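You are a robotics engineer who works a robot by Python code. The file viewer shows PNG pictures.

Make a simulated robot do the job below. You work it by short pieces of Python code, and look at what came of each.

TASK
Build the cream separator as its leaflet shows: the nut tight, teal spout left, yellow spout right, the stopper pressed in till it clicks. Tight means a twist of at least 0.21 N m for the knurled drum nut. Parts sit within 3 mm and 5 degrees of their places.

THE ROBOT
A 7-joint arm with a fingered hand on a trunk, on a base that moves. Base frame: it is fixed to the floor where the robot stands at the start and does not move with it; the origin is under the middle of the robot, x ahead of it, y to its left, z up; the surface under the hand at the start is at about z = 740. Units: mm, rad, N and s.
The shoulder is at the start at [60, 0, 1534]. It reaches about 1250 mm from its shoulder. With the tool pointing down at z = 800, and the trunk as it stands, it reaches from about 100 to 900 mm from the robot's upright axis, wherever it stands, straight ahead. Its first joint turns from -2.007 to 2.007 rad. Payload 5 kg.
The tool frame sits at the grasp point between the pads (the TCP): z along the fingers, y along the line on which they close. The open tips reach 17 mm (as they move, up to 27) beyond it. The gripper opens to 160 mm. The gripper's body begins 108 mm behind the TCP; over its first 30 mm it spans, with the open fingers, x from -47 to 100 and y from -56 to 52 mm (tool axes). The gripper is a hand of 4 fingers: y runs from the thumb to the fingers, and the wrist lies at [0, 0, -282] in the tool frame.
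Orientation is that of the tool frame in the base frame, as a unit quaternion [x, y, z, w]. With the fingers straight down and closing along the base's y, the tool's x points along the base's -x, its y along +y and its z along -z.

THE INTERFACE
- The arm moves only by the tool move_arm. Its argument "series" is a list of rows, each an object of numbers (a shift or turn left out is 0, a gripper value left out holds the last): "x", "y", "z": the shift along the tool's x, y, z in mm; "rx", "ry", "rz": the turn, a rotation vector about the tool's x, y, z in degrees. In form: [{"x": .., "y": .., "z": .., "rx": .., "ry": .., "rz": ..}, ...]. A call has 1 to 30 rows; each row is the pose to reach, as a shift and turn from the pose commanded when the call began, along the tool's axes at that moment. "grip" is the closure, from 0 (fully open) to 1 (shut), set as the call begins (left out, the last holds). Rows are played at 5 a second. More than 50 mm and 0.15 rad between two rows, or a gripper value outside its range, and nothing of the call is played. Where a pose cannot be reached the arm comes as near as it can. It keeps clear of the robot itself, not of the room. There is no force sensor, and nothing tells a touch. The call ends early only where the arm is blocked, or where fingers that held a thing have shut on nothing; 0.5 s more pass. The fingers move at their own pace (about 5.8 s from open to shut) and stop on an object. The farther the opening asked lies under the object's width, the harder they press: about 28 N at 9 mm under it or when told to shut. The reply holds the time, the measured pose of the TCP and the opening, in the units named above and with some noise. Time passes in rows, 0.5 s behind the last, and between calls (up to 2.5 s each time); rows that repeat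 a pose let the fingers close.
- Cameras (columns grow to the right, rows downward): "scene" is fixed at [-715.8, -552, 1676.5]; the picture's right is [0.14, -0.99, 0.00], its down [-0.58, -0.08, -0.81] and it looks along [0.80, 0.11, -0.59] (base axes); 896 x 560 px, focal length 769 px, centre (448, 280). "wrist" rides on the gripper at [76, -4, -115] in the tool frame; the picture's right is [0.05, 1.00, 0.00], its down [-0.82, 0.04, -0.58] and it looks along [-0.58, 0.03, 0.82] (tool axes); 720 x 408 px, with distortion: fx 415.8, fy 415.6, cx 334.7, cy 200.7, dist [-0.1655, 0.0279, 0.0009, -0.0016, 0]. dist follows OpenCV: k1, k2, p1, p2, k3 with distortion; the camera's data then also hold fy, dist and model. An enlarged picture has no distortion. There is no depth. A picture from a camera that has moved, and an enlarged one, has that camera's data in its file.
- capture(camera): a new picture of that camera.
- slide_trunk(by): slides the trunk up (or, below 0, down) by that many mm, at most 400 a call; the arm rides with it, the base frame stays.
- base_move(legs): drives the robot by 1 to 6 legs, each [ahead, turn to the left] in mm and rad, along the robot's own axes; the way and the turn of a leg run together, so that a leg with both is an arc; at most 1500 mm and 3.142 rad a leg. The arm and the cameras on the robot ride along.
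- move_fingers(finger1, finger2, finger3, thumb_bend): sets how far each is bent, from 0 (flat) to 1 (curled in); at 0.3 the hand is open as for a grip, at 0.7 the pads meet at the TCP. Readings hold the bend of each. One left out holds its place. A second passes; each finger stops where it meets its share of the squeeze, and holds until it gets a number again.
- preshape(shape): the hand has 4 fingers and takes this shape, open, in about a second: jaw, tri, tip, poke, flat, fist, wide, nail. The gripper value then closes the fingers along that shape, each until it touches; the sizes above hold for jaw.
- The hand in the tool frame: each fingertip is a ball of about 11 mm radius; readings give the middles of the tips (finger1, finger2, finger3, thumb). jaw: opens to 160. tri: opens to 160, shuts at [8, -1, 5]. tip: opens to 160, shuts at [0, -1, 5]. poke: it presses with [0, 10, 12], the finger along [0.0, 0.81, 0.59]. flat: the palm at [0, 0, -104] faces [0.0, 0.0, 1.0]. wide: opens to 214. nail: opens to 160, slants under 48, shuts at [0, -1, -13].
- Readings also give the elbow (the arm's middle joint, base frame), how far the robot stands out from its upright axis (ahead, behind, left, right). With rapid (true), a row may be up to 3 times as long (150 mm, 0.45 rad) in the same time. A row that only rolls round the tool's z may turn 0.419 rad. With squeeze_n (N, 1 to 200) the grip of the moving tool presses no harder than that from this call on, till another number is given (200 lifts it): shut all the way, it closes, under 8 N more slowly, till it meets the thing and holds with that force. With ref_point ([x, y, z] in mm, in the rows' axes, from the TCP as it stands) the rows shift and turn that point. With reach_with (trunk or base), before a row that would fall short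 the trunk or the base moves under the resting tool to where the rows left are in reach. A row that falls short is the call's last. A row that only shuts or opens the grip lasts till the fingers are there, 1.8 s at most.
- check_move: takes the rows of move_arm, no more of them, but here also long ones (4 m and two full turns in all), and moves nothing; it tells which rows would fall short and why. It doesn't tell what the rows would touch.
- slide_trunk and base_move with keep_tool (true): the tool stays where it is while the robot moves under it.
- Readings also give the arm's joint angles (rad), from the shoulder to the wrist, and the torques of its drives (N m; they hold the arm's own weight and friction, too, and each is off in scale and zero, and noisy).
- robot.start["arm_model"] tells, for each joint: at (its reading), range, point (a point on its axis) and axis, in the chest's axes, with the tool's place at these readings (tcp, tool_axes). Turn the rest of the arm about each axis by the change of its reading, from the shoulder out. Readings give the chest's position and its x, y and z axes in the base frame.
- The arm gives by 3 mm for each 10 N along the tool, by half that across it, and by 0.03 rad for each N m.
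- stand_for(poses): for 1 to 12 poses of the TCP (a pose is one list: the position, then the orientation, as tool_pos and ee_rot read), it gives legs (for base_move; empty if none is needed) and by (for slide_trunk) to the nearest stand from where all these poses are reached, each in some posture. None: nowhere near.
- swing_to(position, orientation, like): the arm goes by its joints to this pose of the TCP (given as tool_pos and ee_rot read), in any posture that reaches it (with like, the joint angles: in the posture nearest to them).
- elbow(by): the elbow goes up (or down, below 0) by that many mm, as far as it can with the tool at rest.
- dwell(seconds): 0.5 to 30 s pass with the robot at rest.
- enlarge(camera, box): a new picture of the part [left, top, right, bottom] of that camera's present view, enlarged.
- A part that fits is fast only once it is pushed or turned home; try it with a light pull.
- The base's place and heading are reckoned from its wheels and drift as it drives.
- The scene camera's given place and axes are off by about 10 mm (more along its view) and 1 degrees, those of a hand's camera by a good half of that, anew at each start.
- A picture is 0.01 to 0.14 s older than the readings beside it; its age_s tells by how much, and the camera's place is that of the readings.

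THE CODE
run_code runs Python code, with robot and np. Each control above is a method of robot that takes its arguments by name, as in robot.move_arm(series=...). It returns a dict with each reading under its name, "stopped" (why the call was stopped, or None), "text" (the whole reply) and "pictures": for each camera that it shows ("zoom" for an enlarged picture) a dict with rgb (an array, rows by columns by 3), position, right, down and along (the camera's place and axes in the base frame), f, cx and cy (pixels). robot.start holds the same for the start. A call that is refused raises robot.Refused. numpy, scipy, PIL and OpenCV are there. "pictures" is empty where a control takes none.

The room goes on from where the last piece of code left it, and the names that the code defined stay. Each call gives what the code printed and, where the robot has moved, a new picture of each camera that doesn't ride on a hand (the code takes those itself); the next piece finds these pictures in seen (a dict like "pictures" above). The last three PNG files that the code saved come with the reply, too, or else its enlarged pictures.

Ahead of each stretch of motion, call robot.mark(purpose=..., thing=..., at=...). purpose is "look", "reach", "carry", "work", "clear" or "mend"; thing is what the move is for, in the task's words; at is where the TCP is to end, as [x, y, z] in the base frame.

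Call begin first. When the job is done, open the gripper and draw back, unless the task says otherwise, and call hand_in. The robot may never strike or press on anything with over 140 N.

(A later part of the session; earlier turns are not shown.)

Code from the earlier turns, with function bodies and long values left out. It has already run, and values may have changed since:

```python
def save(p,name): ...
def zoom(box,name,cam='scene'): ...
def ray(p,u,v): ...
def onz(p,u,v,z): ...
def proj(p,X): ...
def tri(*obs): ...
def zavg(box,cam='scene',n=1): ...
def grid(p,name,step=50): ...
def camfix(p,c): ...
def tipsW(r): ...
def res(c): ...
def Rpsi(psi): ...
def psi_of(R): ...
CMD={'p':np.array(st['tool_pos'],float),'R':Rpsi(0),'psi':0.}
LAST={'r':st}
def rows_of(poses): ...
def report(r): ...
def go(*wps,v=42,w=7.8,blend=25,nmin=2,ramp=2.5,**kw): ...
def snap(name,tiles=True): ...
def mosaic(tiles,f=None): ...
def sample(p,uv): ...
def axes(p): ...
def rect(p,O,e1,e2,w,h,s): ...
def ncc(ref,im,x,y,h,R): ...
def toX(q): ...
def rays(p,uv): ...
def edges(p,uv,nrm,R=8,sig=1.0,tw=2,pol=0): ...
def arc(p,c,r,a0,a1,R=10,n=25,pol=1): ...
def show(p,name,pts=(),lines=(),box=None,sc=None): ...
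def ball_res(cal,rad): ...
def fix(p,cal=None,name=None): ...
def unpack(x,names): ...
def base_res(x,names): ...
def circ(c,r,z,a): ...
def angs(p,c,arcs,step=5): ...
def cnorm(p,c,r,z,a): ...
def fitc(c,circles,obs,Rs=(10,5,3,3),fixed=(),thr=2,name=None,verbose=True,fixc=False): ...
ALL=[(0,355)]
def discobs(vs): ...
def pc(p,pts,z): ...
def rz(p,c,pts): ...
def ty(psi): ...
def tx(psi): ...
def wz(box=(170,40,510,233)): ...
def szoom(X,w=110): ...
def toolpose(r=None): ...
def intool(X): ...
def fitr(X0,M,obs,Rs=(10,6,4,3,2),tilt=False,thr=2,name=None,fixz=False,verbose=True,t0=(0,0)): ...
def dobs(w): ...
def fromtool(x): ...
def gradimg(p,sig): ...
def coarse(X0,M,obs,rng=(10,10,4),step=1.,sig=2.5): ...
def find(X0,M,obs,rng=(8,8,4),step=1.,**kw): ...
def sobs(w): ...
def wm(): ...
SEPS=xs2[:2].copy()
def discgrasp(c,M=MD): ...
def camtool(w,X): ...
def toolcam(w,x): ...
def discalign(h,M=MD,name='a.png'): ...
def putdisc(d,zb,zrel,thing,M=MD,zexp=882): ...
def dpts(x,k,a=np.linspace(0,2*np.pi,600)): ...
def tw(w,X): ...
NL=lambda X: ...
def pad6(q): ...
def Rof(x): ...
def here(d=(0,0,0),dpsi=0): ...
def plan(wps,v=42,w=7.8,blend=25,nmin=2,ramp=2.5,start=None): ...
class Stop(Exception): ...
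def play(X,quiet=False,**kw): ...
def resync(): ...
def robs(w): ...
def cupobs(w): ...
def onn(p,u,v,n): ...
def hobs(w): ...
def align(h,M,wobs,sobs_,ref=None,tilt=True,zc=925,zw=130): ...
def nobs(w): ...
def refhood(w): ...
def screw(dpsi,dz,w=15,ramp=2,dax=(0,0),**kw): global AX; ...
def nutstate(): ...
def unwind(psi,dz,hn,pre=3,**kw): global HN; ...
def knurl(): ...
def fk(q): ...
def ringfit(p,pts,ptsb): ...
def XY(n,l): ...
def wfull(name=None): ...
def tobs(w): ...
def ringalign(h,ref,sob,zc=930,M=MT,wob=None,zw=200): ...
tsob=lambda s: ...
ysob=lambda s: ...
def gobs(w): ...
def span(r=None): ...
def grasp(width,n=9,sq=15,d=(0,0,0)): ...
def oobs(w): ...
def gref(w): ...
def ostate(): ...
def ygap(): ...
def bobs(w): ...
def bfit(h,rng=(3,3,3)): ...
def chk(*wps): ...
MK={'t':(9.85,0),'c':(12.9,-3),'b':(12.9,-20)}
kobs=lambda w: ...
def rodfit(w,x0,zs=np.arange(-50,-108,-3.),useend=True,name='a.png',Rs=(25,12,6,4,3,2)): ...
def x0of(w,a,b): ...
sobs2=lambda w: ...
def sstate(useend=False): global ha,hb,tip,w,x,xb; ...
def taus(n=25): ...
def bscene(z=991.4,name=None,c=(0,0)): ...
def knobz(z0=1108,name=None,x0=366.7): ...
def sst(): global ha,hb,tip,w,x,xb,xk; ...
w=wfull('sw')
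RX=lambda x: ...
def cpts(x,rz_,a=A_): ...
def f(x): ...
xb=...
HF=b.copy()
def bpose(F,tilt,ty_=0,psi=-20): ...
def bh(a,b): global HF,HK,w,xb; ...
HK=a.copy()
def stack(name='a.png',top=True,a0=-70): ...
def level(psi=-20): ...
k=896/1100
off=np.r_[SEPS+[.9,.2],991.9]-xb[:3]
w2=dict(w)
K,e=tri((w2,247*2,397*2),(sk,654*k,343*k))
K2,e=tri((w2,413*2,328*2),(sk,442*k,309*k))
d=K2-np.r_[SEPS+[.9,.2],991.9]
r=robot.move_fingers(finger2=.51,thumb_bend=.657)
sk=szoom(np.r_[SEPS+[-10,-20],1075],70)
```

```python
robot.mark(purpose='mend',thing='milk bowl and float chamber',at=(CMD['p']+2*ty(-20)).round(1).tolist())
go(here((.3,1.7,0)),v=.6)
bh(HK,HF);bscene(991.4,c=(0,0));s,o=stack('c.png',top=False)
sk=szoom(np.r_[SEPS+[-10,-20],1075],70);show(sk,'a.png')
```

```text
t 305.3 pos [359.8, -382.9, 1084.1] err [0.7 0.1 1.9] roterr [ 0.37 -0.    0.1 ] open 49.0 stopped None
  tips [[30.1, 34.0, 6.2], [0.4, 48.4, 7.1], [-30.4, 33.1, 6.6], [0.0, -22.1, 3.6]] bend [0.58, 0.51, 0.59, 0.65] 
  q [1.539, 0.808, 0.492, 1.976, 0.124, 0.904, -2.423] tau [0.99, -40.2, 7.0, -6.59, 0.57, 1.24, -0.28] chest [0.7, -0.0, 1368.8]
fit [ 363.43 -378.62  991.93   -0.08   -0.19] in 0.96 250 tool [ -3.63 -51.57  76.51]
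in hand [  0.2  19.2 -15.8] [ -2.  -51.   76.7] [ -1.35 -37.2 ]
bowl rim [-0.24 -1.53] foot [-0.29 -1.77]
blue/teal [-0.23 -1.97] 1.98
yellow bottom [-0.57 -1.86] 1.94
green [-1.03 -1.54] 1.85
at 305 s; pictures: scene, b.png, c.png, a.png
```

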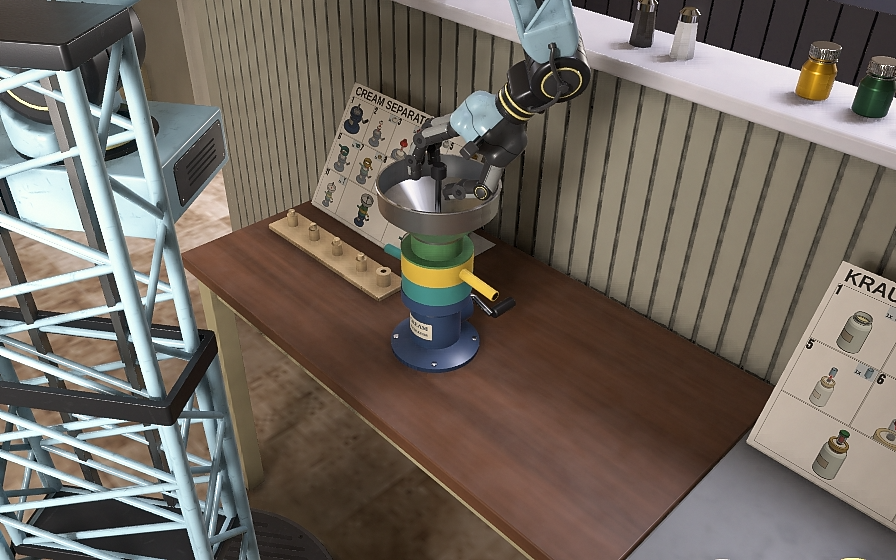

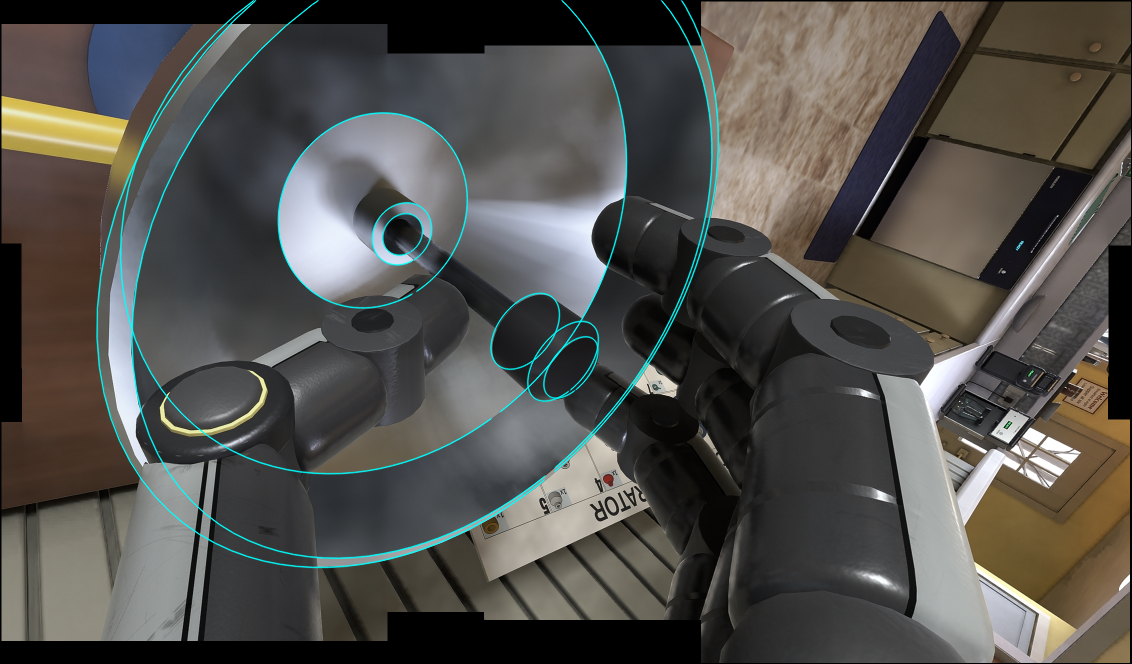

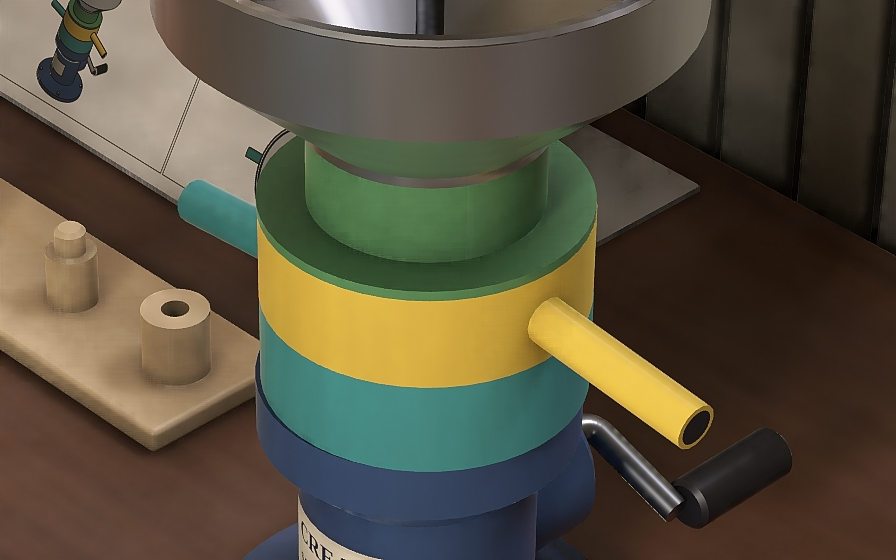

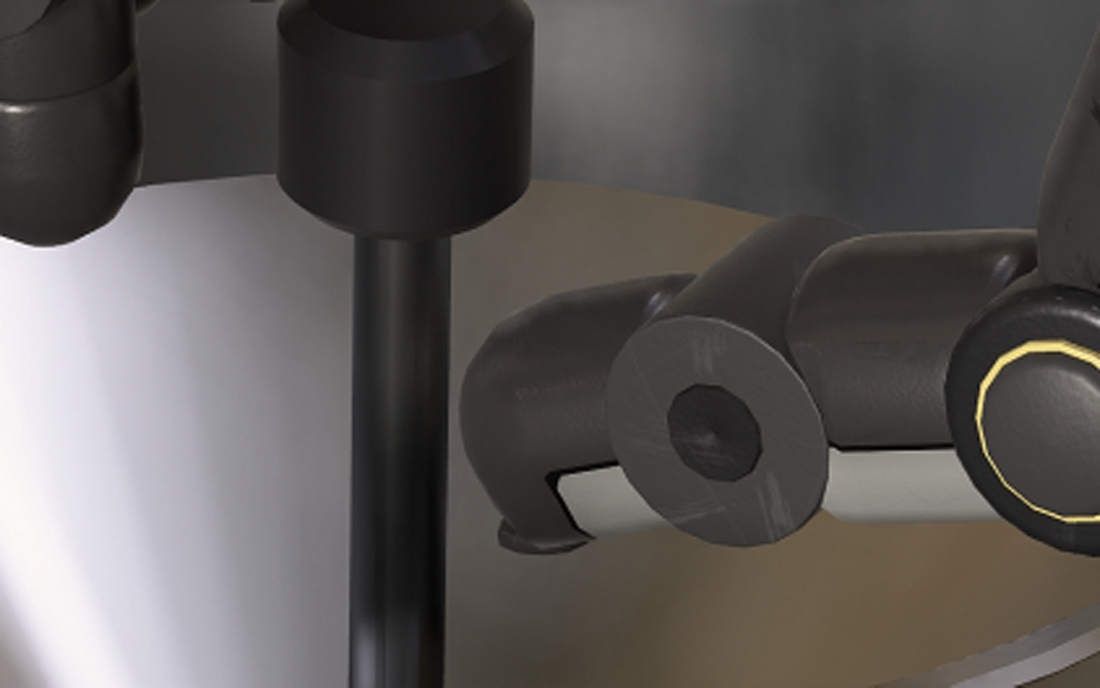

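```python
robot.mark(purpose='mend',thing='milk bowl and float chamber',at=(CMD['p']+[1.9,5.8,0]).round(1).tolist())
go(here((1.9,5.8,0)),v=1.3)
bh(HK,HF);bscene(991.4,c=(0,0));s,o=stack('c.png',top=False)
sk=szoom(np.r_[SEPS+[-10,-20],1075],70);show(sk,'a.png')
```

```text
t 306.9 pos [361.0, -378.8, 1083.7] err [-0.  -1.6  1.5] roterr [0.23 0.02 0.11] open 49.7 stopped None
  tips [[30.1, 34.0, 6.2], [0.4, 48.4, 7.1], [-30.4, 33.1, 6.6], [-0.2, -23.2, 3.7]] bend [0.58, 0.51, 0.59, 0.65] 
  q [1.536, 0.805, 0.496, 1.988, 0.127, 0.894, -2.421] tau [0.68, -39.69, 7.74, -5.77, 0.54, 1.45, -0.24] chest [0.7, 0.1, 1368.8]
fit [ 362.61 -377.86  992.57    0.01   -0.24] in 0.96 257 tool [ -2.79 -53.81  73.52]
in hand [ -0.   14.8 -18.7] [ -2.3 -55.4  73.9] [ -1.4  -37.15]
bowl rim [-0.27 -0.95] foot [-0.31 -1.15]
blue/teal [-0.23 -1.97] 1.98
yellow bottom [-0.57 -1.86] 1.94
green [-1.04 -1.5 ] 1.83
at 307 s; pictures: scene, b.png, c.png, a.png
```

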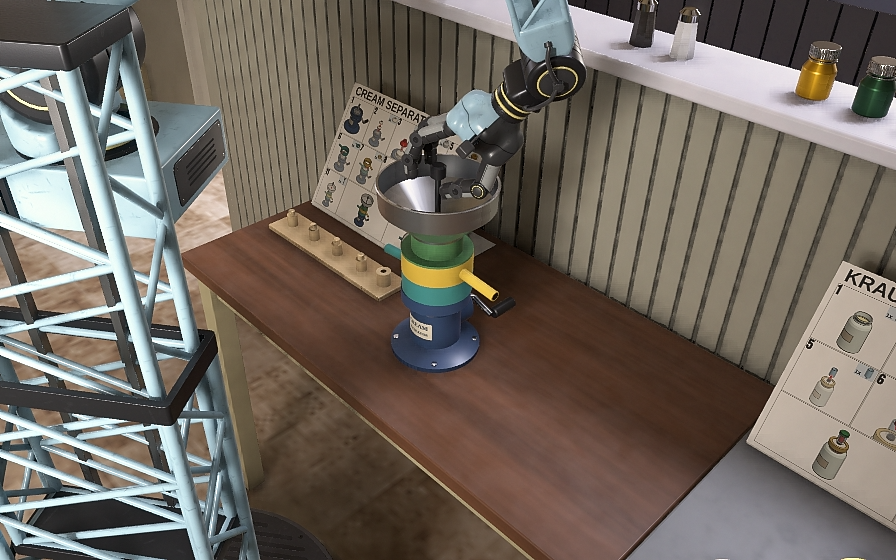

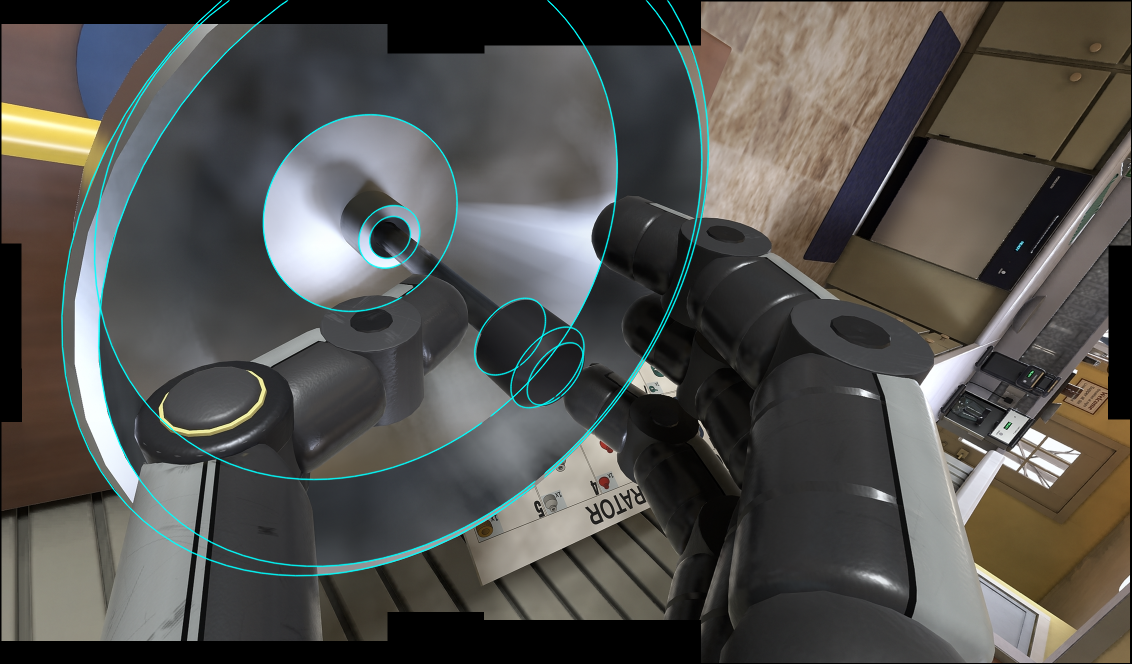

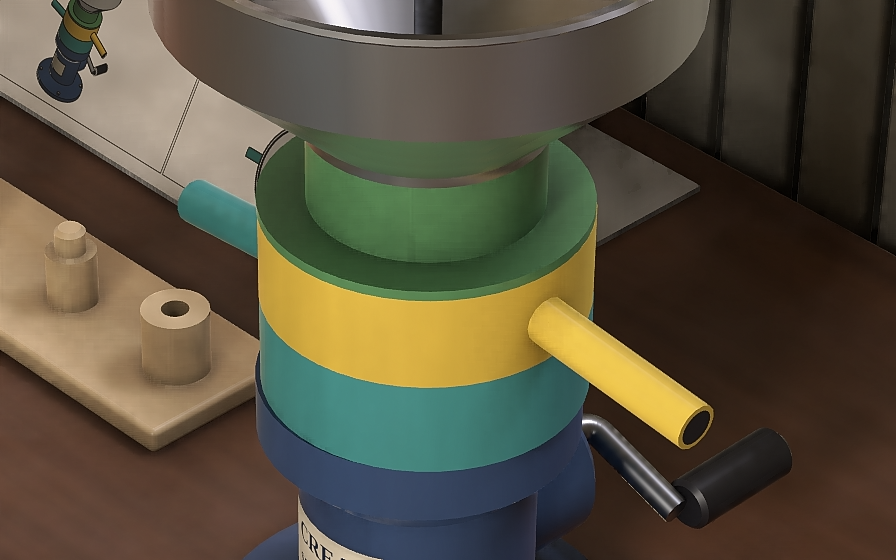

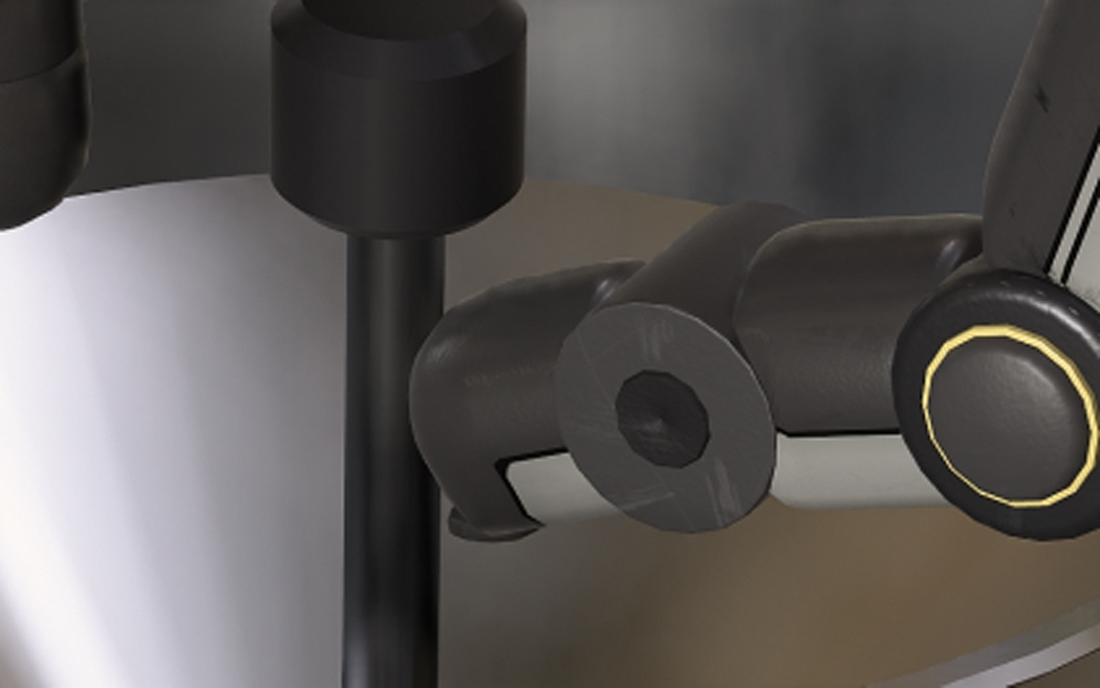

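```python
robot.mark(purpose='mend',thing='milk bowl and float chamber',at=(CMD['p']+[.4,2.7,0]).round(1).tolist())
go(here((.4,2.7,0)),v=.7)
bh(HK,HF);bscene(991.4,c=(0,0));s,o=stack('c.png',top=False)
```

```text
t 308.6 pos [361.3, -375.4, 1084.9] err [-0.1 -0.9  2.7] roterr [0.23 0.02 0.11] open 50.8 stopped None
  tips [[30.1, 34.0, 6.2], [0.4, 48.4, 7.1], [-30.4, 33.1, 6.6], [0.4, -24.6, 7.5]] bend [0.58, 0.51, 0.59, 0.67] 
  q [1.536, 0.801, 0.497, 1.995, 0.129, 0.888, -2.419] tau [0.13, -38.84, 8.31, -5.48, 0.97, 1.31, -0.28] chest [0.7, -0.1, 1368.8]
fit [ 362.98 -375.94  992.03   -0.14   -0.29] in 0.96 254 tool [ -3.38 -55.96  74.06]
in hand [ -0.6  15.4 -18.2] [ -2.9 -54.7  74.4] [ -1.4  -37.16]
bowl rim [0.54 2.12] foot [0.47 1.91]
blue/teal [-0.24 -1.97] 1.98
yellow bottom [-0.3  -1.08] 1.12
green [-0.52  0.44] 0.68
at 309 s; pictures: scene, b.png, a.png, c.png
```

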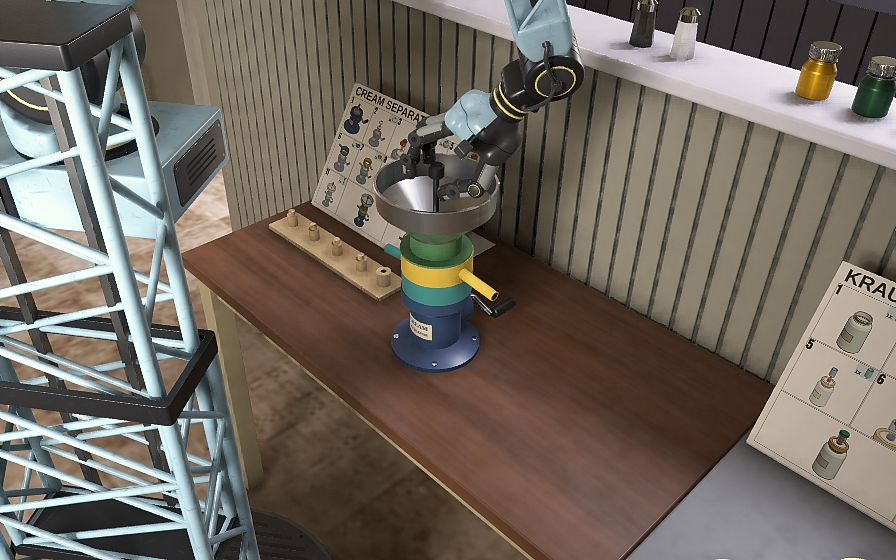

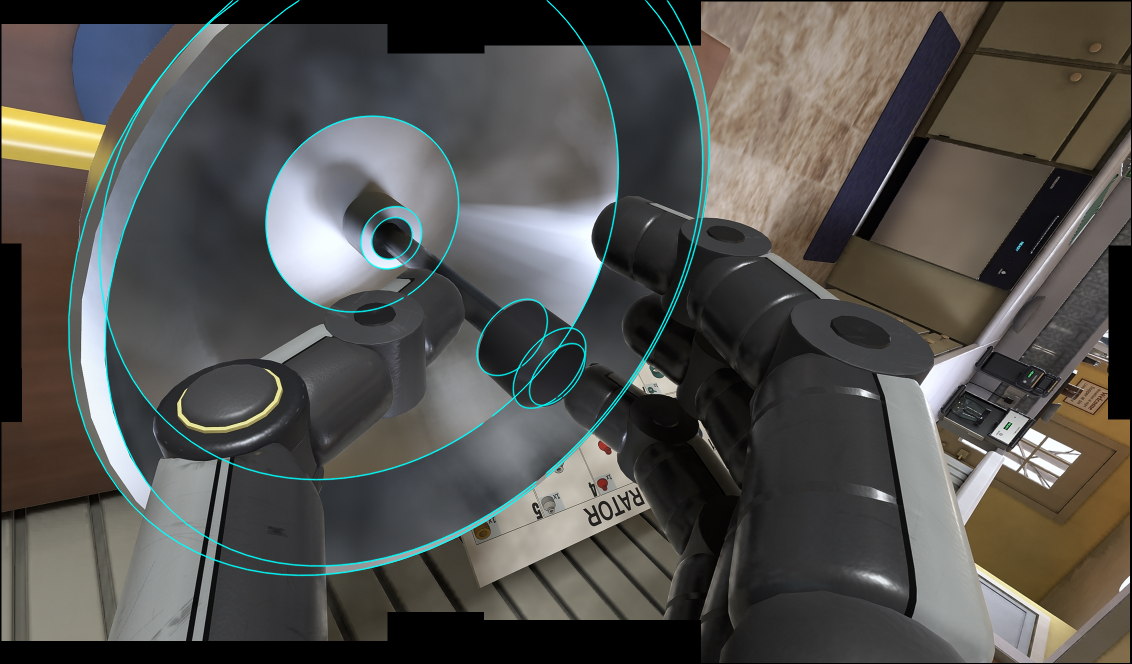

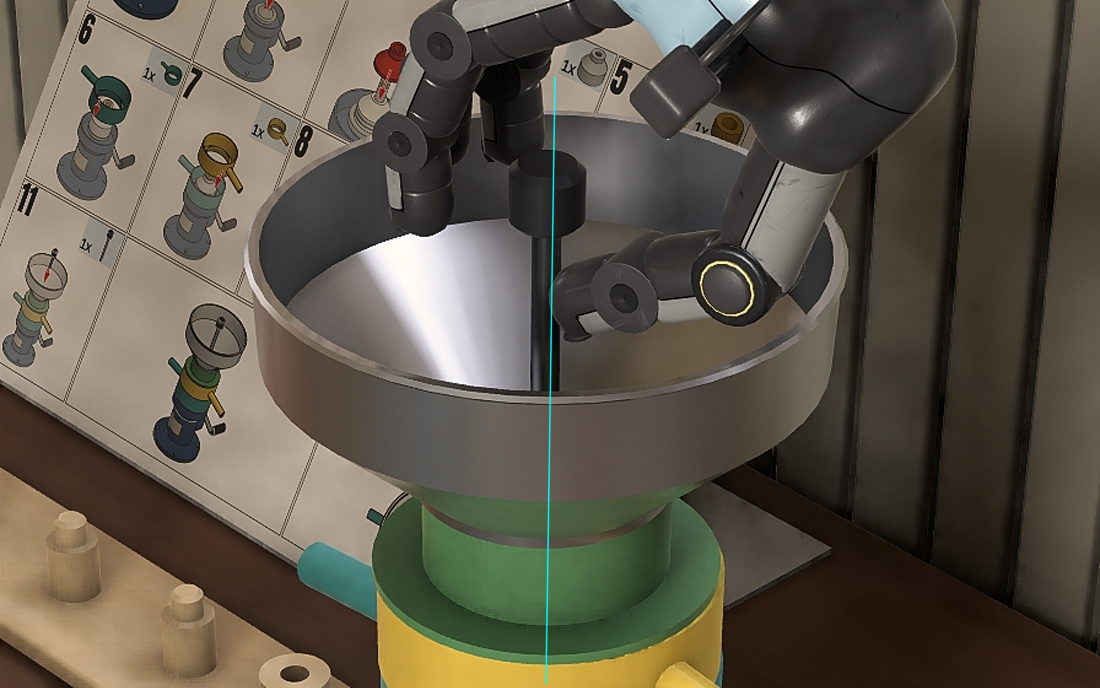

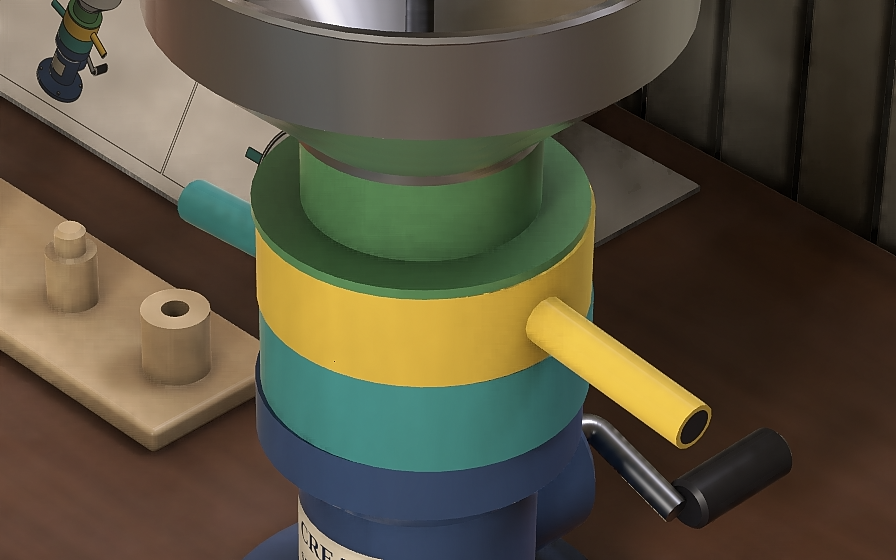

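```python
u=ty(-20);p0=CMD['p'].copy();t0=CMD['tilt'].copy()
pe=p0-u*95+[-25,0,135]
wps=[(*(p0-u*13+[0,0,11]),-20,*t0),(*(p0-u*19+[0,0,60]),-20,*t0),(*pe,-20,-18,0)]
chk(*wps)
robot.mark(purpose='clear',thing='cream separator',at=pe.round(1).tolist())
X=[(*(p0-u*a_+[0,0,b_]),-20,*t0) for a_,b_ in [(1.5,.5),(4.5,2.5),(8.5,6),(12.5,11),(15,19),(16.5,30),(18,44),(21,60)]]
play(np.array(X))
go(wps[-1],v=14,w=3,ramp=1.5,grip=0)
bscene(991.4,c=(0,0));s,o=stack('c.png',top=False);knobz(name='b.png',x0=367.6)
sk=szoom(np.r_[SEPS,950],420);show(sk,'a.png')
```

```text
every row is in reach
fingertips at the last pose, as now bent (base frame): [[288.0, -422.0, 1224.0], [321.0, -420.0, 1227.0], [345.0, -444.0, 1224.0], [298.0, -484.0, 1205.0]]
t 310.6 pos [355.2, -395.3, 1144.3] err [ 1.  -1.   2.1] roterr [ 0.09 -0.18  0.04] open 49.1 stopped None
  tips [[30.1, 34.0, 6.2], [0.4, 48.4, 7.1], [-30.4, 33.1, 6.6], [0.6, -22.7, 3.9]] bend [0.58, 0.51, 0.59, 0.65] 
  q [1.571, 0.712, 0.522, 1.963, 0.143, 1.009, -2.41] tau [0.73, -37.45, 6.88, -8.42, 0.7, 1.22, -0.34] chest [0.6, 0.3, 1368.8]
t 313.1 pos [304.5, -464.5, 1219.0] err [ 0.6 -0.7  1.8] roterr [0.14 0.1  0.07] open 160.0 stopped None
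  tips [[30.6, 91.4, 5.9], [0.3, 91.1, 5.7], [-29.2, 90.8, 6.7], [0.8, -93.3, 5.9]] bend [0.3, 0.3, 0.3, 0.29] 
  q [1.573, 0.476, 0.463, 1.981, 0.019, 0.955, -2.367] tau [0.93, -34.5, 4.46, -12.03, 0.21, 0.77, -0.34] chest [0.8, -0.3, 1368.8]
bowl rim [0.93 2.64] foot [0.88 2.49]
blue/teal [-0.24 -1.97] 1.98
yellow bottom [ 0.09 -0.53] 0.54
green [-0.12  1.02] 1.02
knob top (scene) [ 367.6  -372.46 1108.64]
at 313 s; pictures: scene, c.png, b.png, a.png
```

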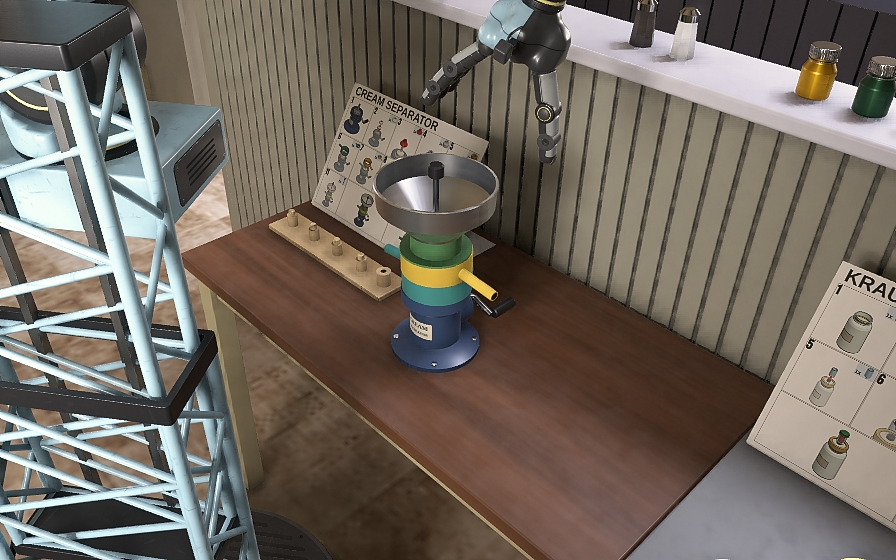

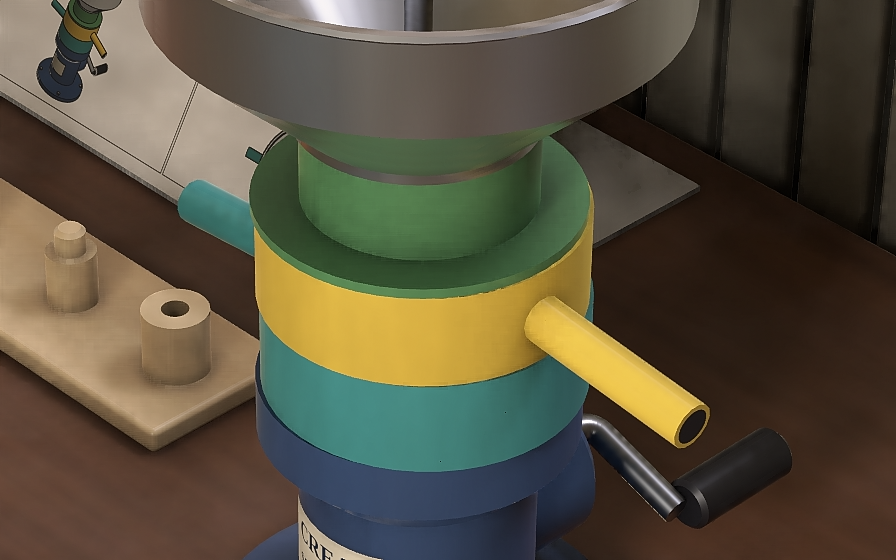

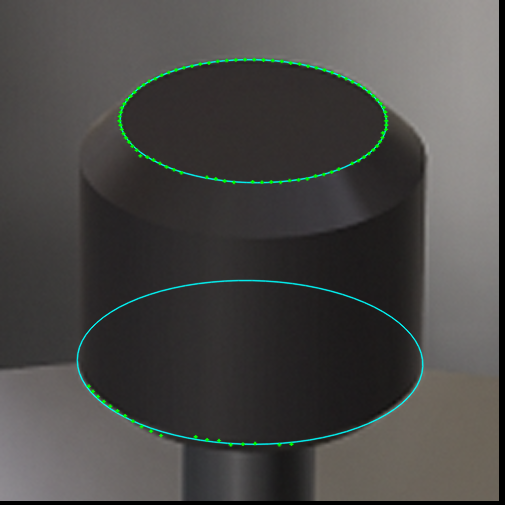

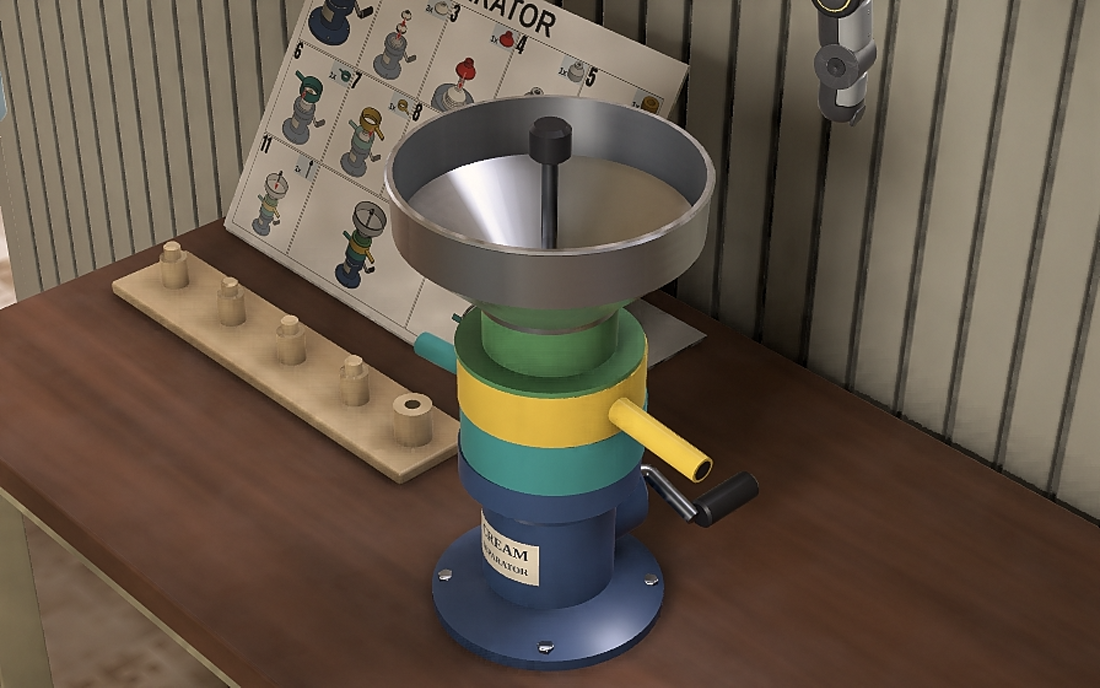

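```python
kc=np.r_[361.8+.9,-375.6+2.55,0]
pe=kc-u*22.0+[0,0,1103.5]
chk((*pe,-20,0,0))
robot.mark(purpose='mend',thing='milk bowl',at=(pe-u*6).round(1).tolist())
go((*(pe+u*4+[0,0,50]),-20,0,0),(*pe,-20,0,0),v=12,w=2.6,blend=30,grip=.5)
print(span())
def kgap():
    global w
    w=wm();xk=find([362.5,-374,1109],MK,[(w,'t',ALL),(w,'b',[(-50,50)]),(w,'c',[(130,230)])],rng=(6,6,4),verbose=False);a=camtool(w,xk[:3]-[0,0,10])
    f2=np.array(LAST['r']['fingertips'][1]);print('knob in hand',a.round(2),'gap',np.hypot(*(f2-a)[:2])-24.5);show(w,'b.png')
kgap();bscene(991.4);s,o=stack('c.png',top=False)
```

```text
every row is in reach
fingertips at the last pose, as now bent (base frame): [[359.0, -299.0, 1100.0], [387.0, -309.0, 1100.0], [415.0, -319.0, 1099.0], [324.0, -482.0, 1100.0]]
t 316.4 pos [355.3, -393.6, 1105.7] err [0.1 0.1 2.2] roterr [0.   0.   0.19] open 79.7 stopped None
  tips [[31.0, 49.6, 5.9], [0.3, 50.1, 6.1], [-30.0, 49.9, 5.5], [0.4, -53.2, 4.5]] bend [0.5, 0.5, 0.5, 0.5] 
  q [1.159, 0.496, 0.267, 2.25, -0.305, 0.429, -1.868] tau [1.26, -31.97, 2.89, -8.23, -0.02, 0.09, -0.34] chest [0.5, 0.3, 1368.8]
103.31243874771324
knob in hand [-0.45 20.54  6.41] gap 5.072033642889441
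bowl rim [0.94 2.64] foot [0.88 2.47]
blue/teal [-0.24 -1.97] 1.98
yellow bottom [ 0.08 -0.54] 0.55
green [-0.13  1.02] 1.03
at 316 s; pictures: scene, b.png, c.png
```

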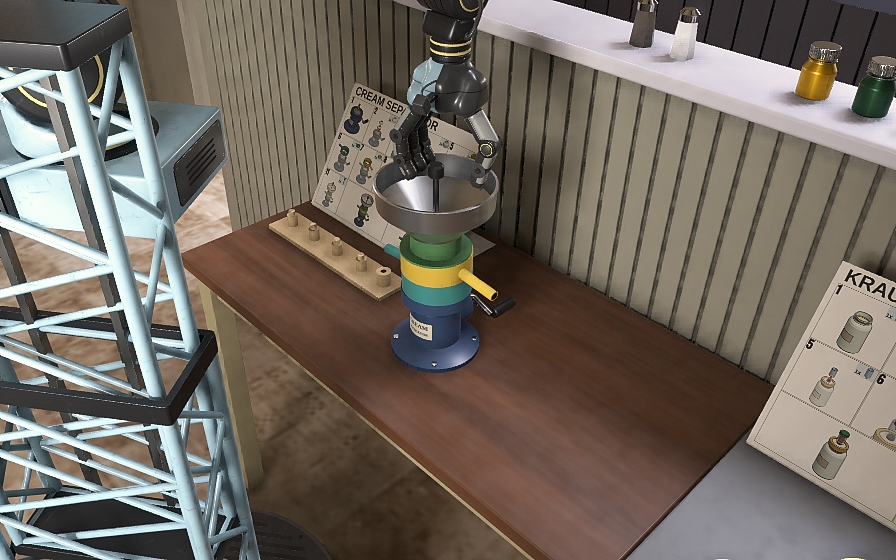

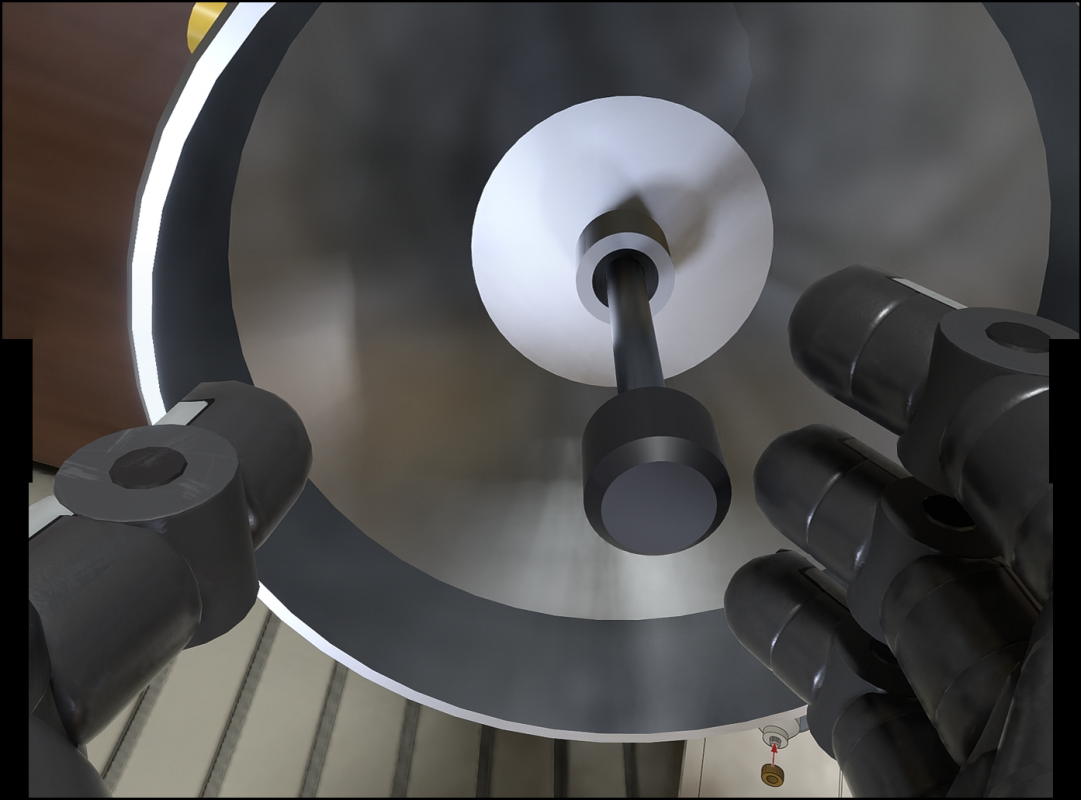

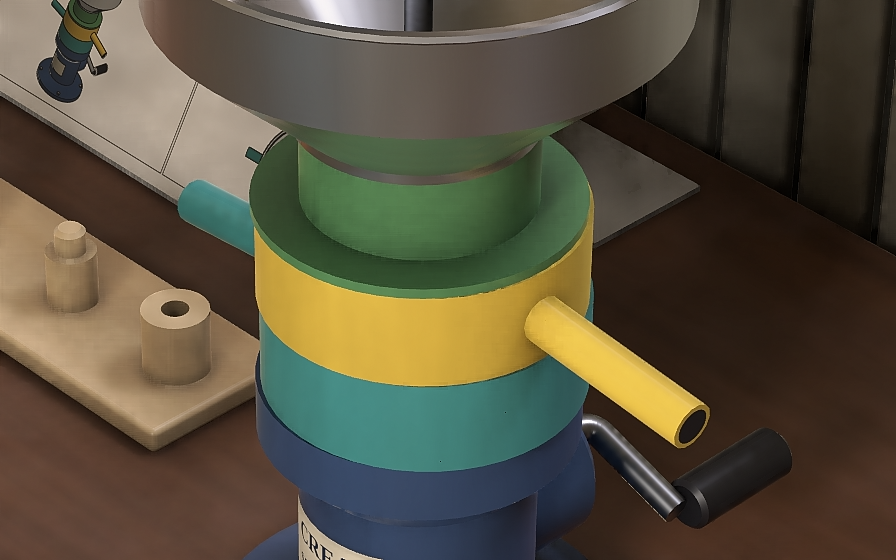

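```python
go(here(-u*6.6),v=1.3)
kgap();bscene(991.4);s,o=stack('c.png',top=False)
```

```text
t 318.0 pos [353.7, -401.5, 1105.2] err [ 0.8 -1.6  1.7] roterr [0.   0.   0.19] open 80.1 stopped None
  tips [[31.0, 49.6, 5.9], [0.8, 51.1, 6.1], [-30.0, 49.9, 5.5], [0.4, -53.2, 4.5]] bend [0.5, 0.5, 0.5, 0.5] 
  q [1.171, 0.499, 0.269, 2.241, -0.305, 0.435, -1.88] tau [2.24, -33.3, 3.35, -9.45, -0.07, 0.3, -0.42] chest [0.7, 0.2, 1368.8]
knob in hand [ 0.17 27.48  6.6 ] gap -0.8758976266131135
bowl rim [0.92 2.61] foot [0.88 2.46]
blue/teal [-0.24 -1.97] 1.98
yellow bottom [ 0.08 -0.56] 0.57
green [-0.14  1.01] 1.02
at 318 s; pictures: scene, b.png, c.png
```

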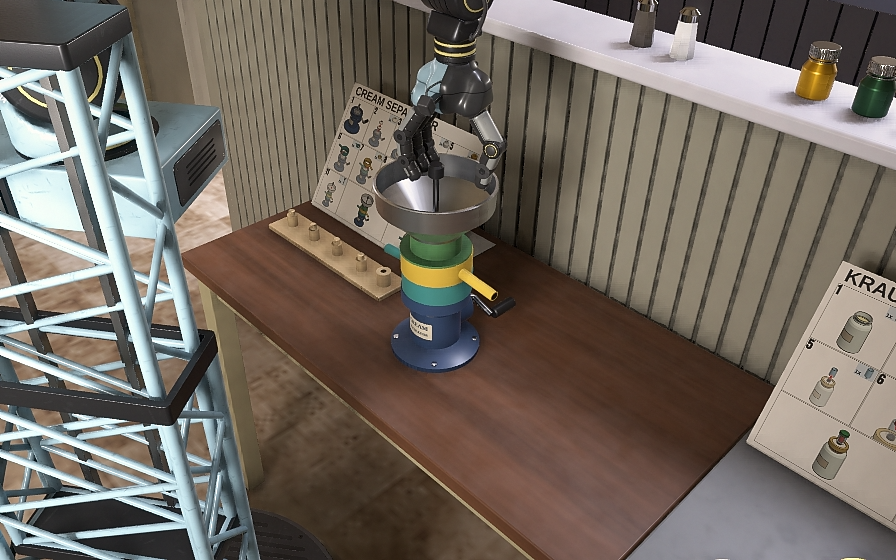

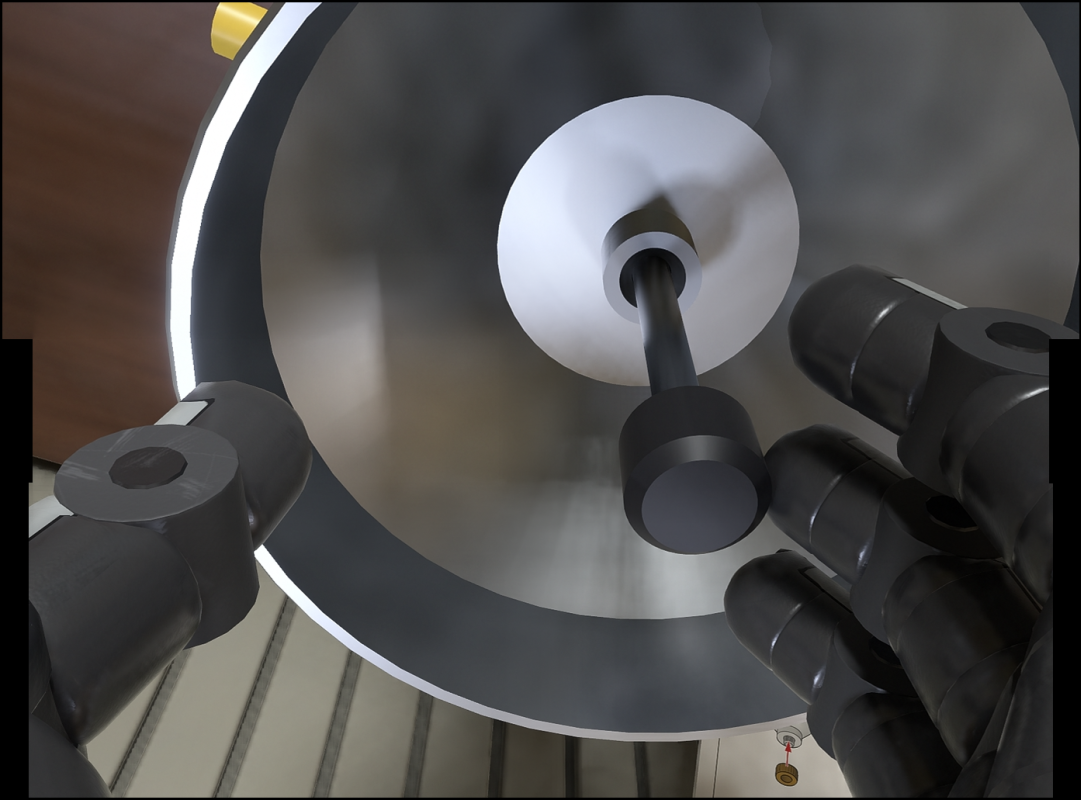

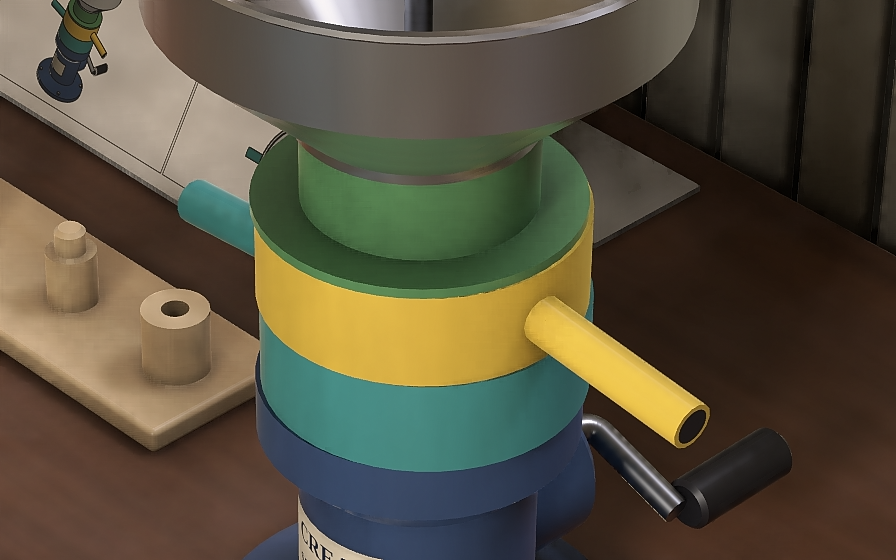

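```python
go(here(-u*1.6),v=.6)
kgap();bscene(991.4);s,o=stack('c.png',top=False)
```

```text
t 319.0 pos [353.8, -402.0, 1106.7] err [ 1.4 -0.6  3.2] roterr [0.   0.   0.19] open 80.1 stopped None
  tips [[31.0, 49.6, 5.9], [0.6, 51.4, 7.3], [-30.0, 49.9, 5.5], [0.4, -53.2, 4.5]] bend [0.5, 0.49, 0.5, 0.5] 
  q [1.173, 0.501, 0.269, 2.238, -0.305, 0.436, -1.881] tau [1.65, -33.35, 2.4, -8.53, -0.1, 0.17, -0.34] chest [0.8, 0.1, 1368.8]
knob in hand [ 0.71 28.46  6.5 ] gap -1.5575632065497231
bowl rim [0.94 2.62] foot [0.87 2.47]
blue/teal [-0.23 -1.97] 1.98
yellow bottom [ 0.09 -0.54] 0.55
green [-0.14  1.01] 1.02
at 319 s; pictures: scene, b.png, c.png
```

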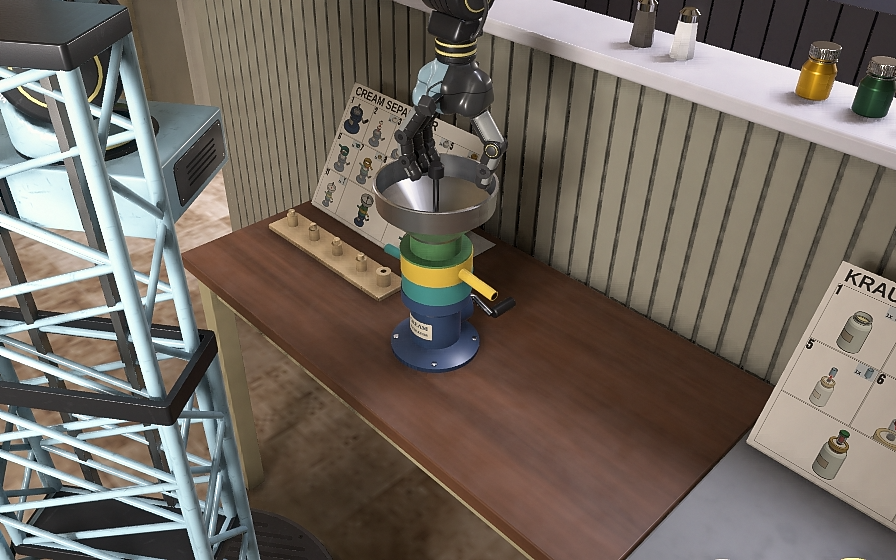

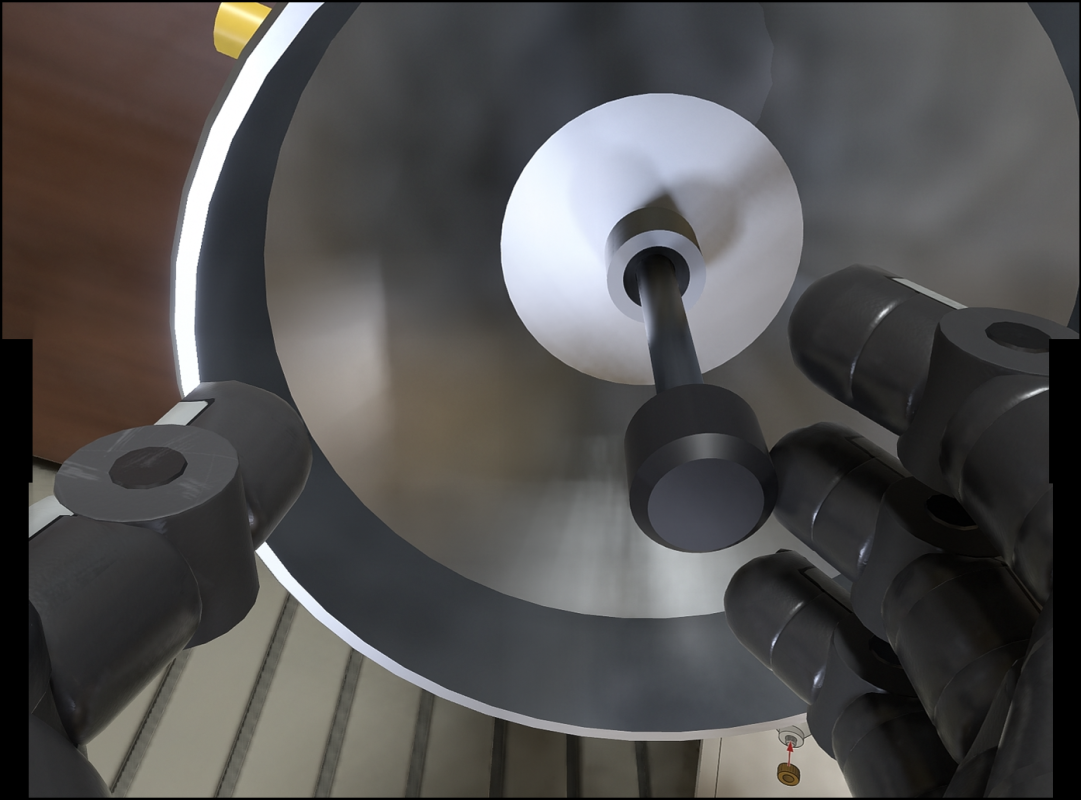

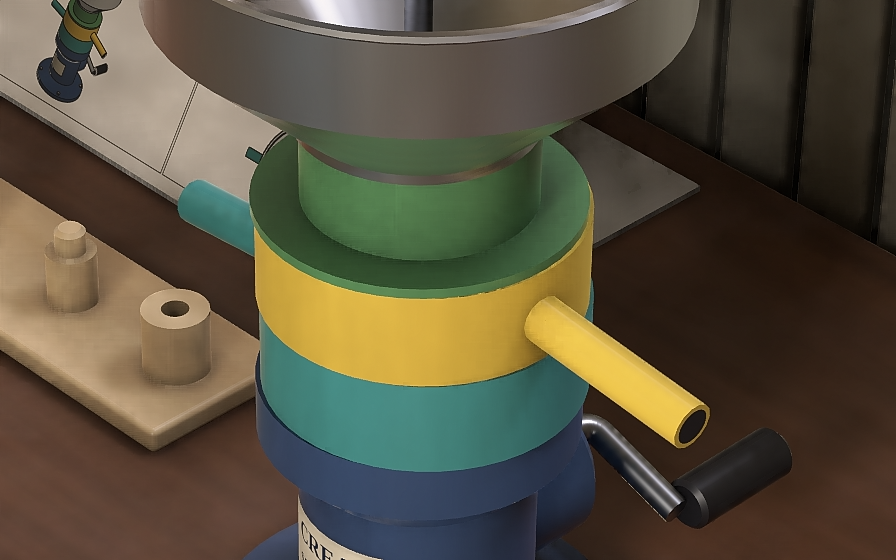

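```python
go(here(-u*1.5+[0,0,.6]),v=.6)
kgap();bscene(991.4);s,o=stack('c.png',top=False)
```

```text
t 320.3 pos [351.7, -402.6, 1104.9] err [-0.2  0.2  0.8] roterr [0.   0.   0.19] open 79.9 stopped None
  tips [[31.0, 49.6, 5.9], [0.3, 51.4, 5.9], [-30.0, 49.9, 5.5], [0.4, -53.2, 4.5]] bend [0.5, 0.5, 0.5, 0.5] 
  q [1.176, 0.501, 0.269, 2.238, -0.305, 0.436, -1.883] tau [1.34, -32.68, 1.98, -8.44, 0.05, 0.04, -0.22] chest [0.8, 0.2, 1368.8]
knob in hand [ 0.07 27.83  6.68] gap -0.9255375387972009
bowl rim [-0.04  0.74] foot [-0.06  0.59]
blue/teal [-0.24 -1.97] 1.98
yellow bottom [ 0.08 -0.55] 0.56
green [-0.15  1.  ] 1.01
at 320 s; pictures: scene, b.png, c.png
```

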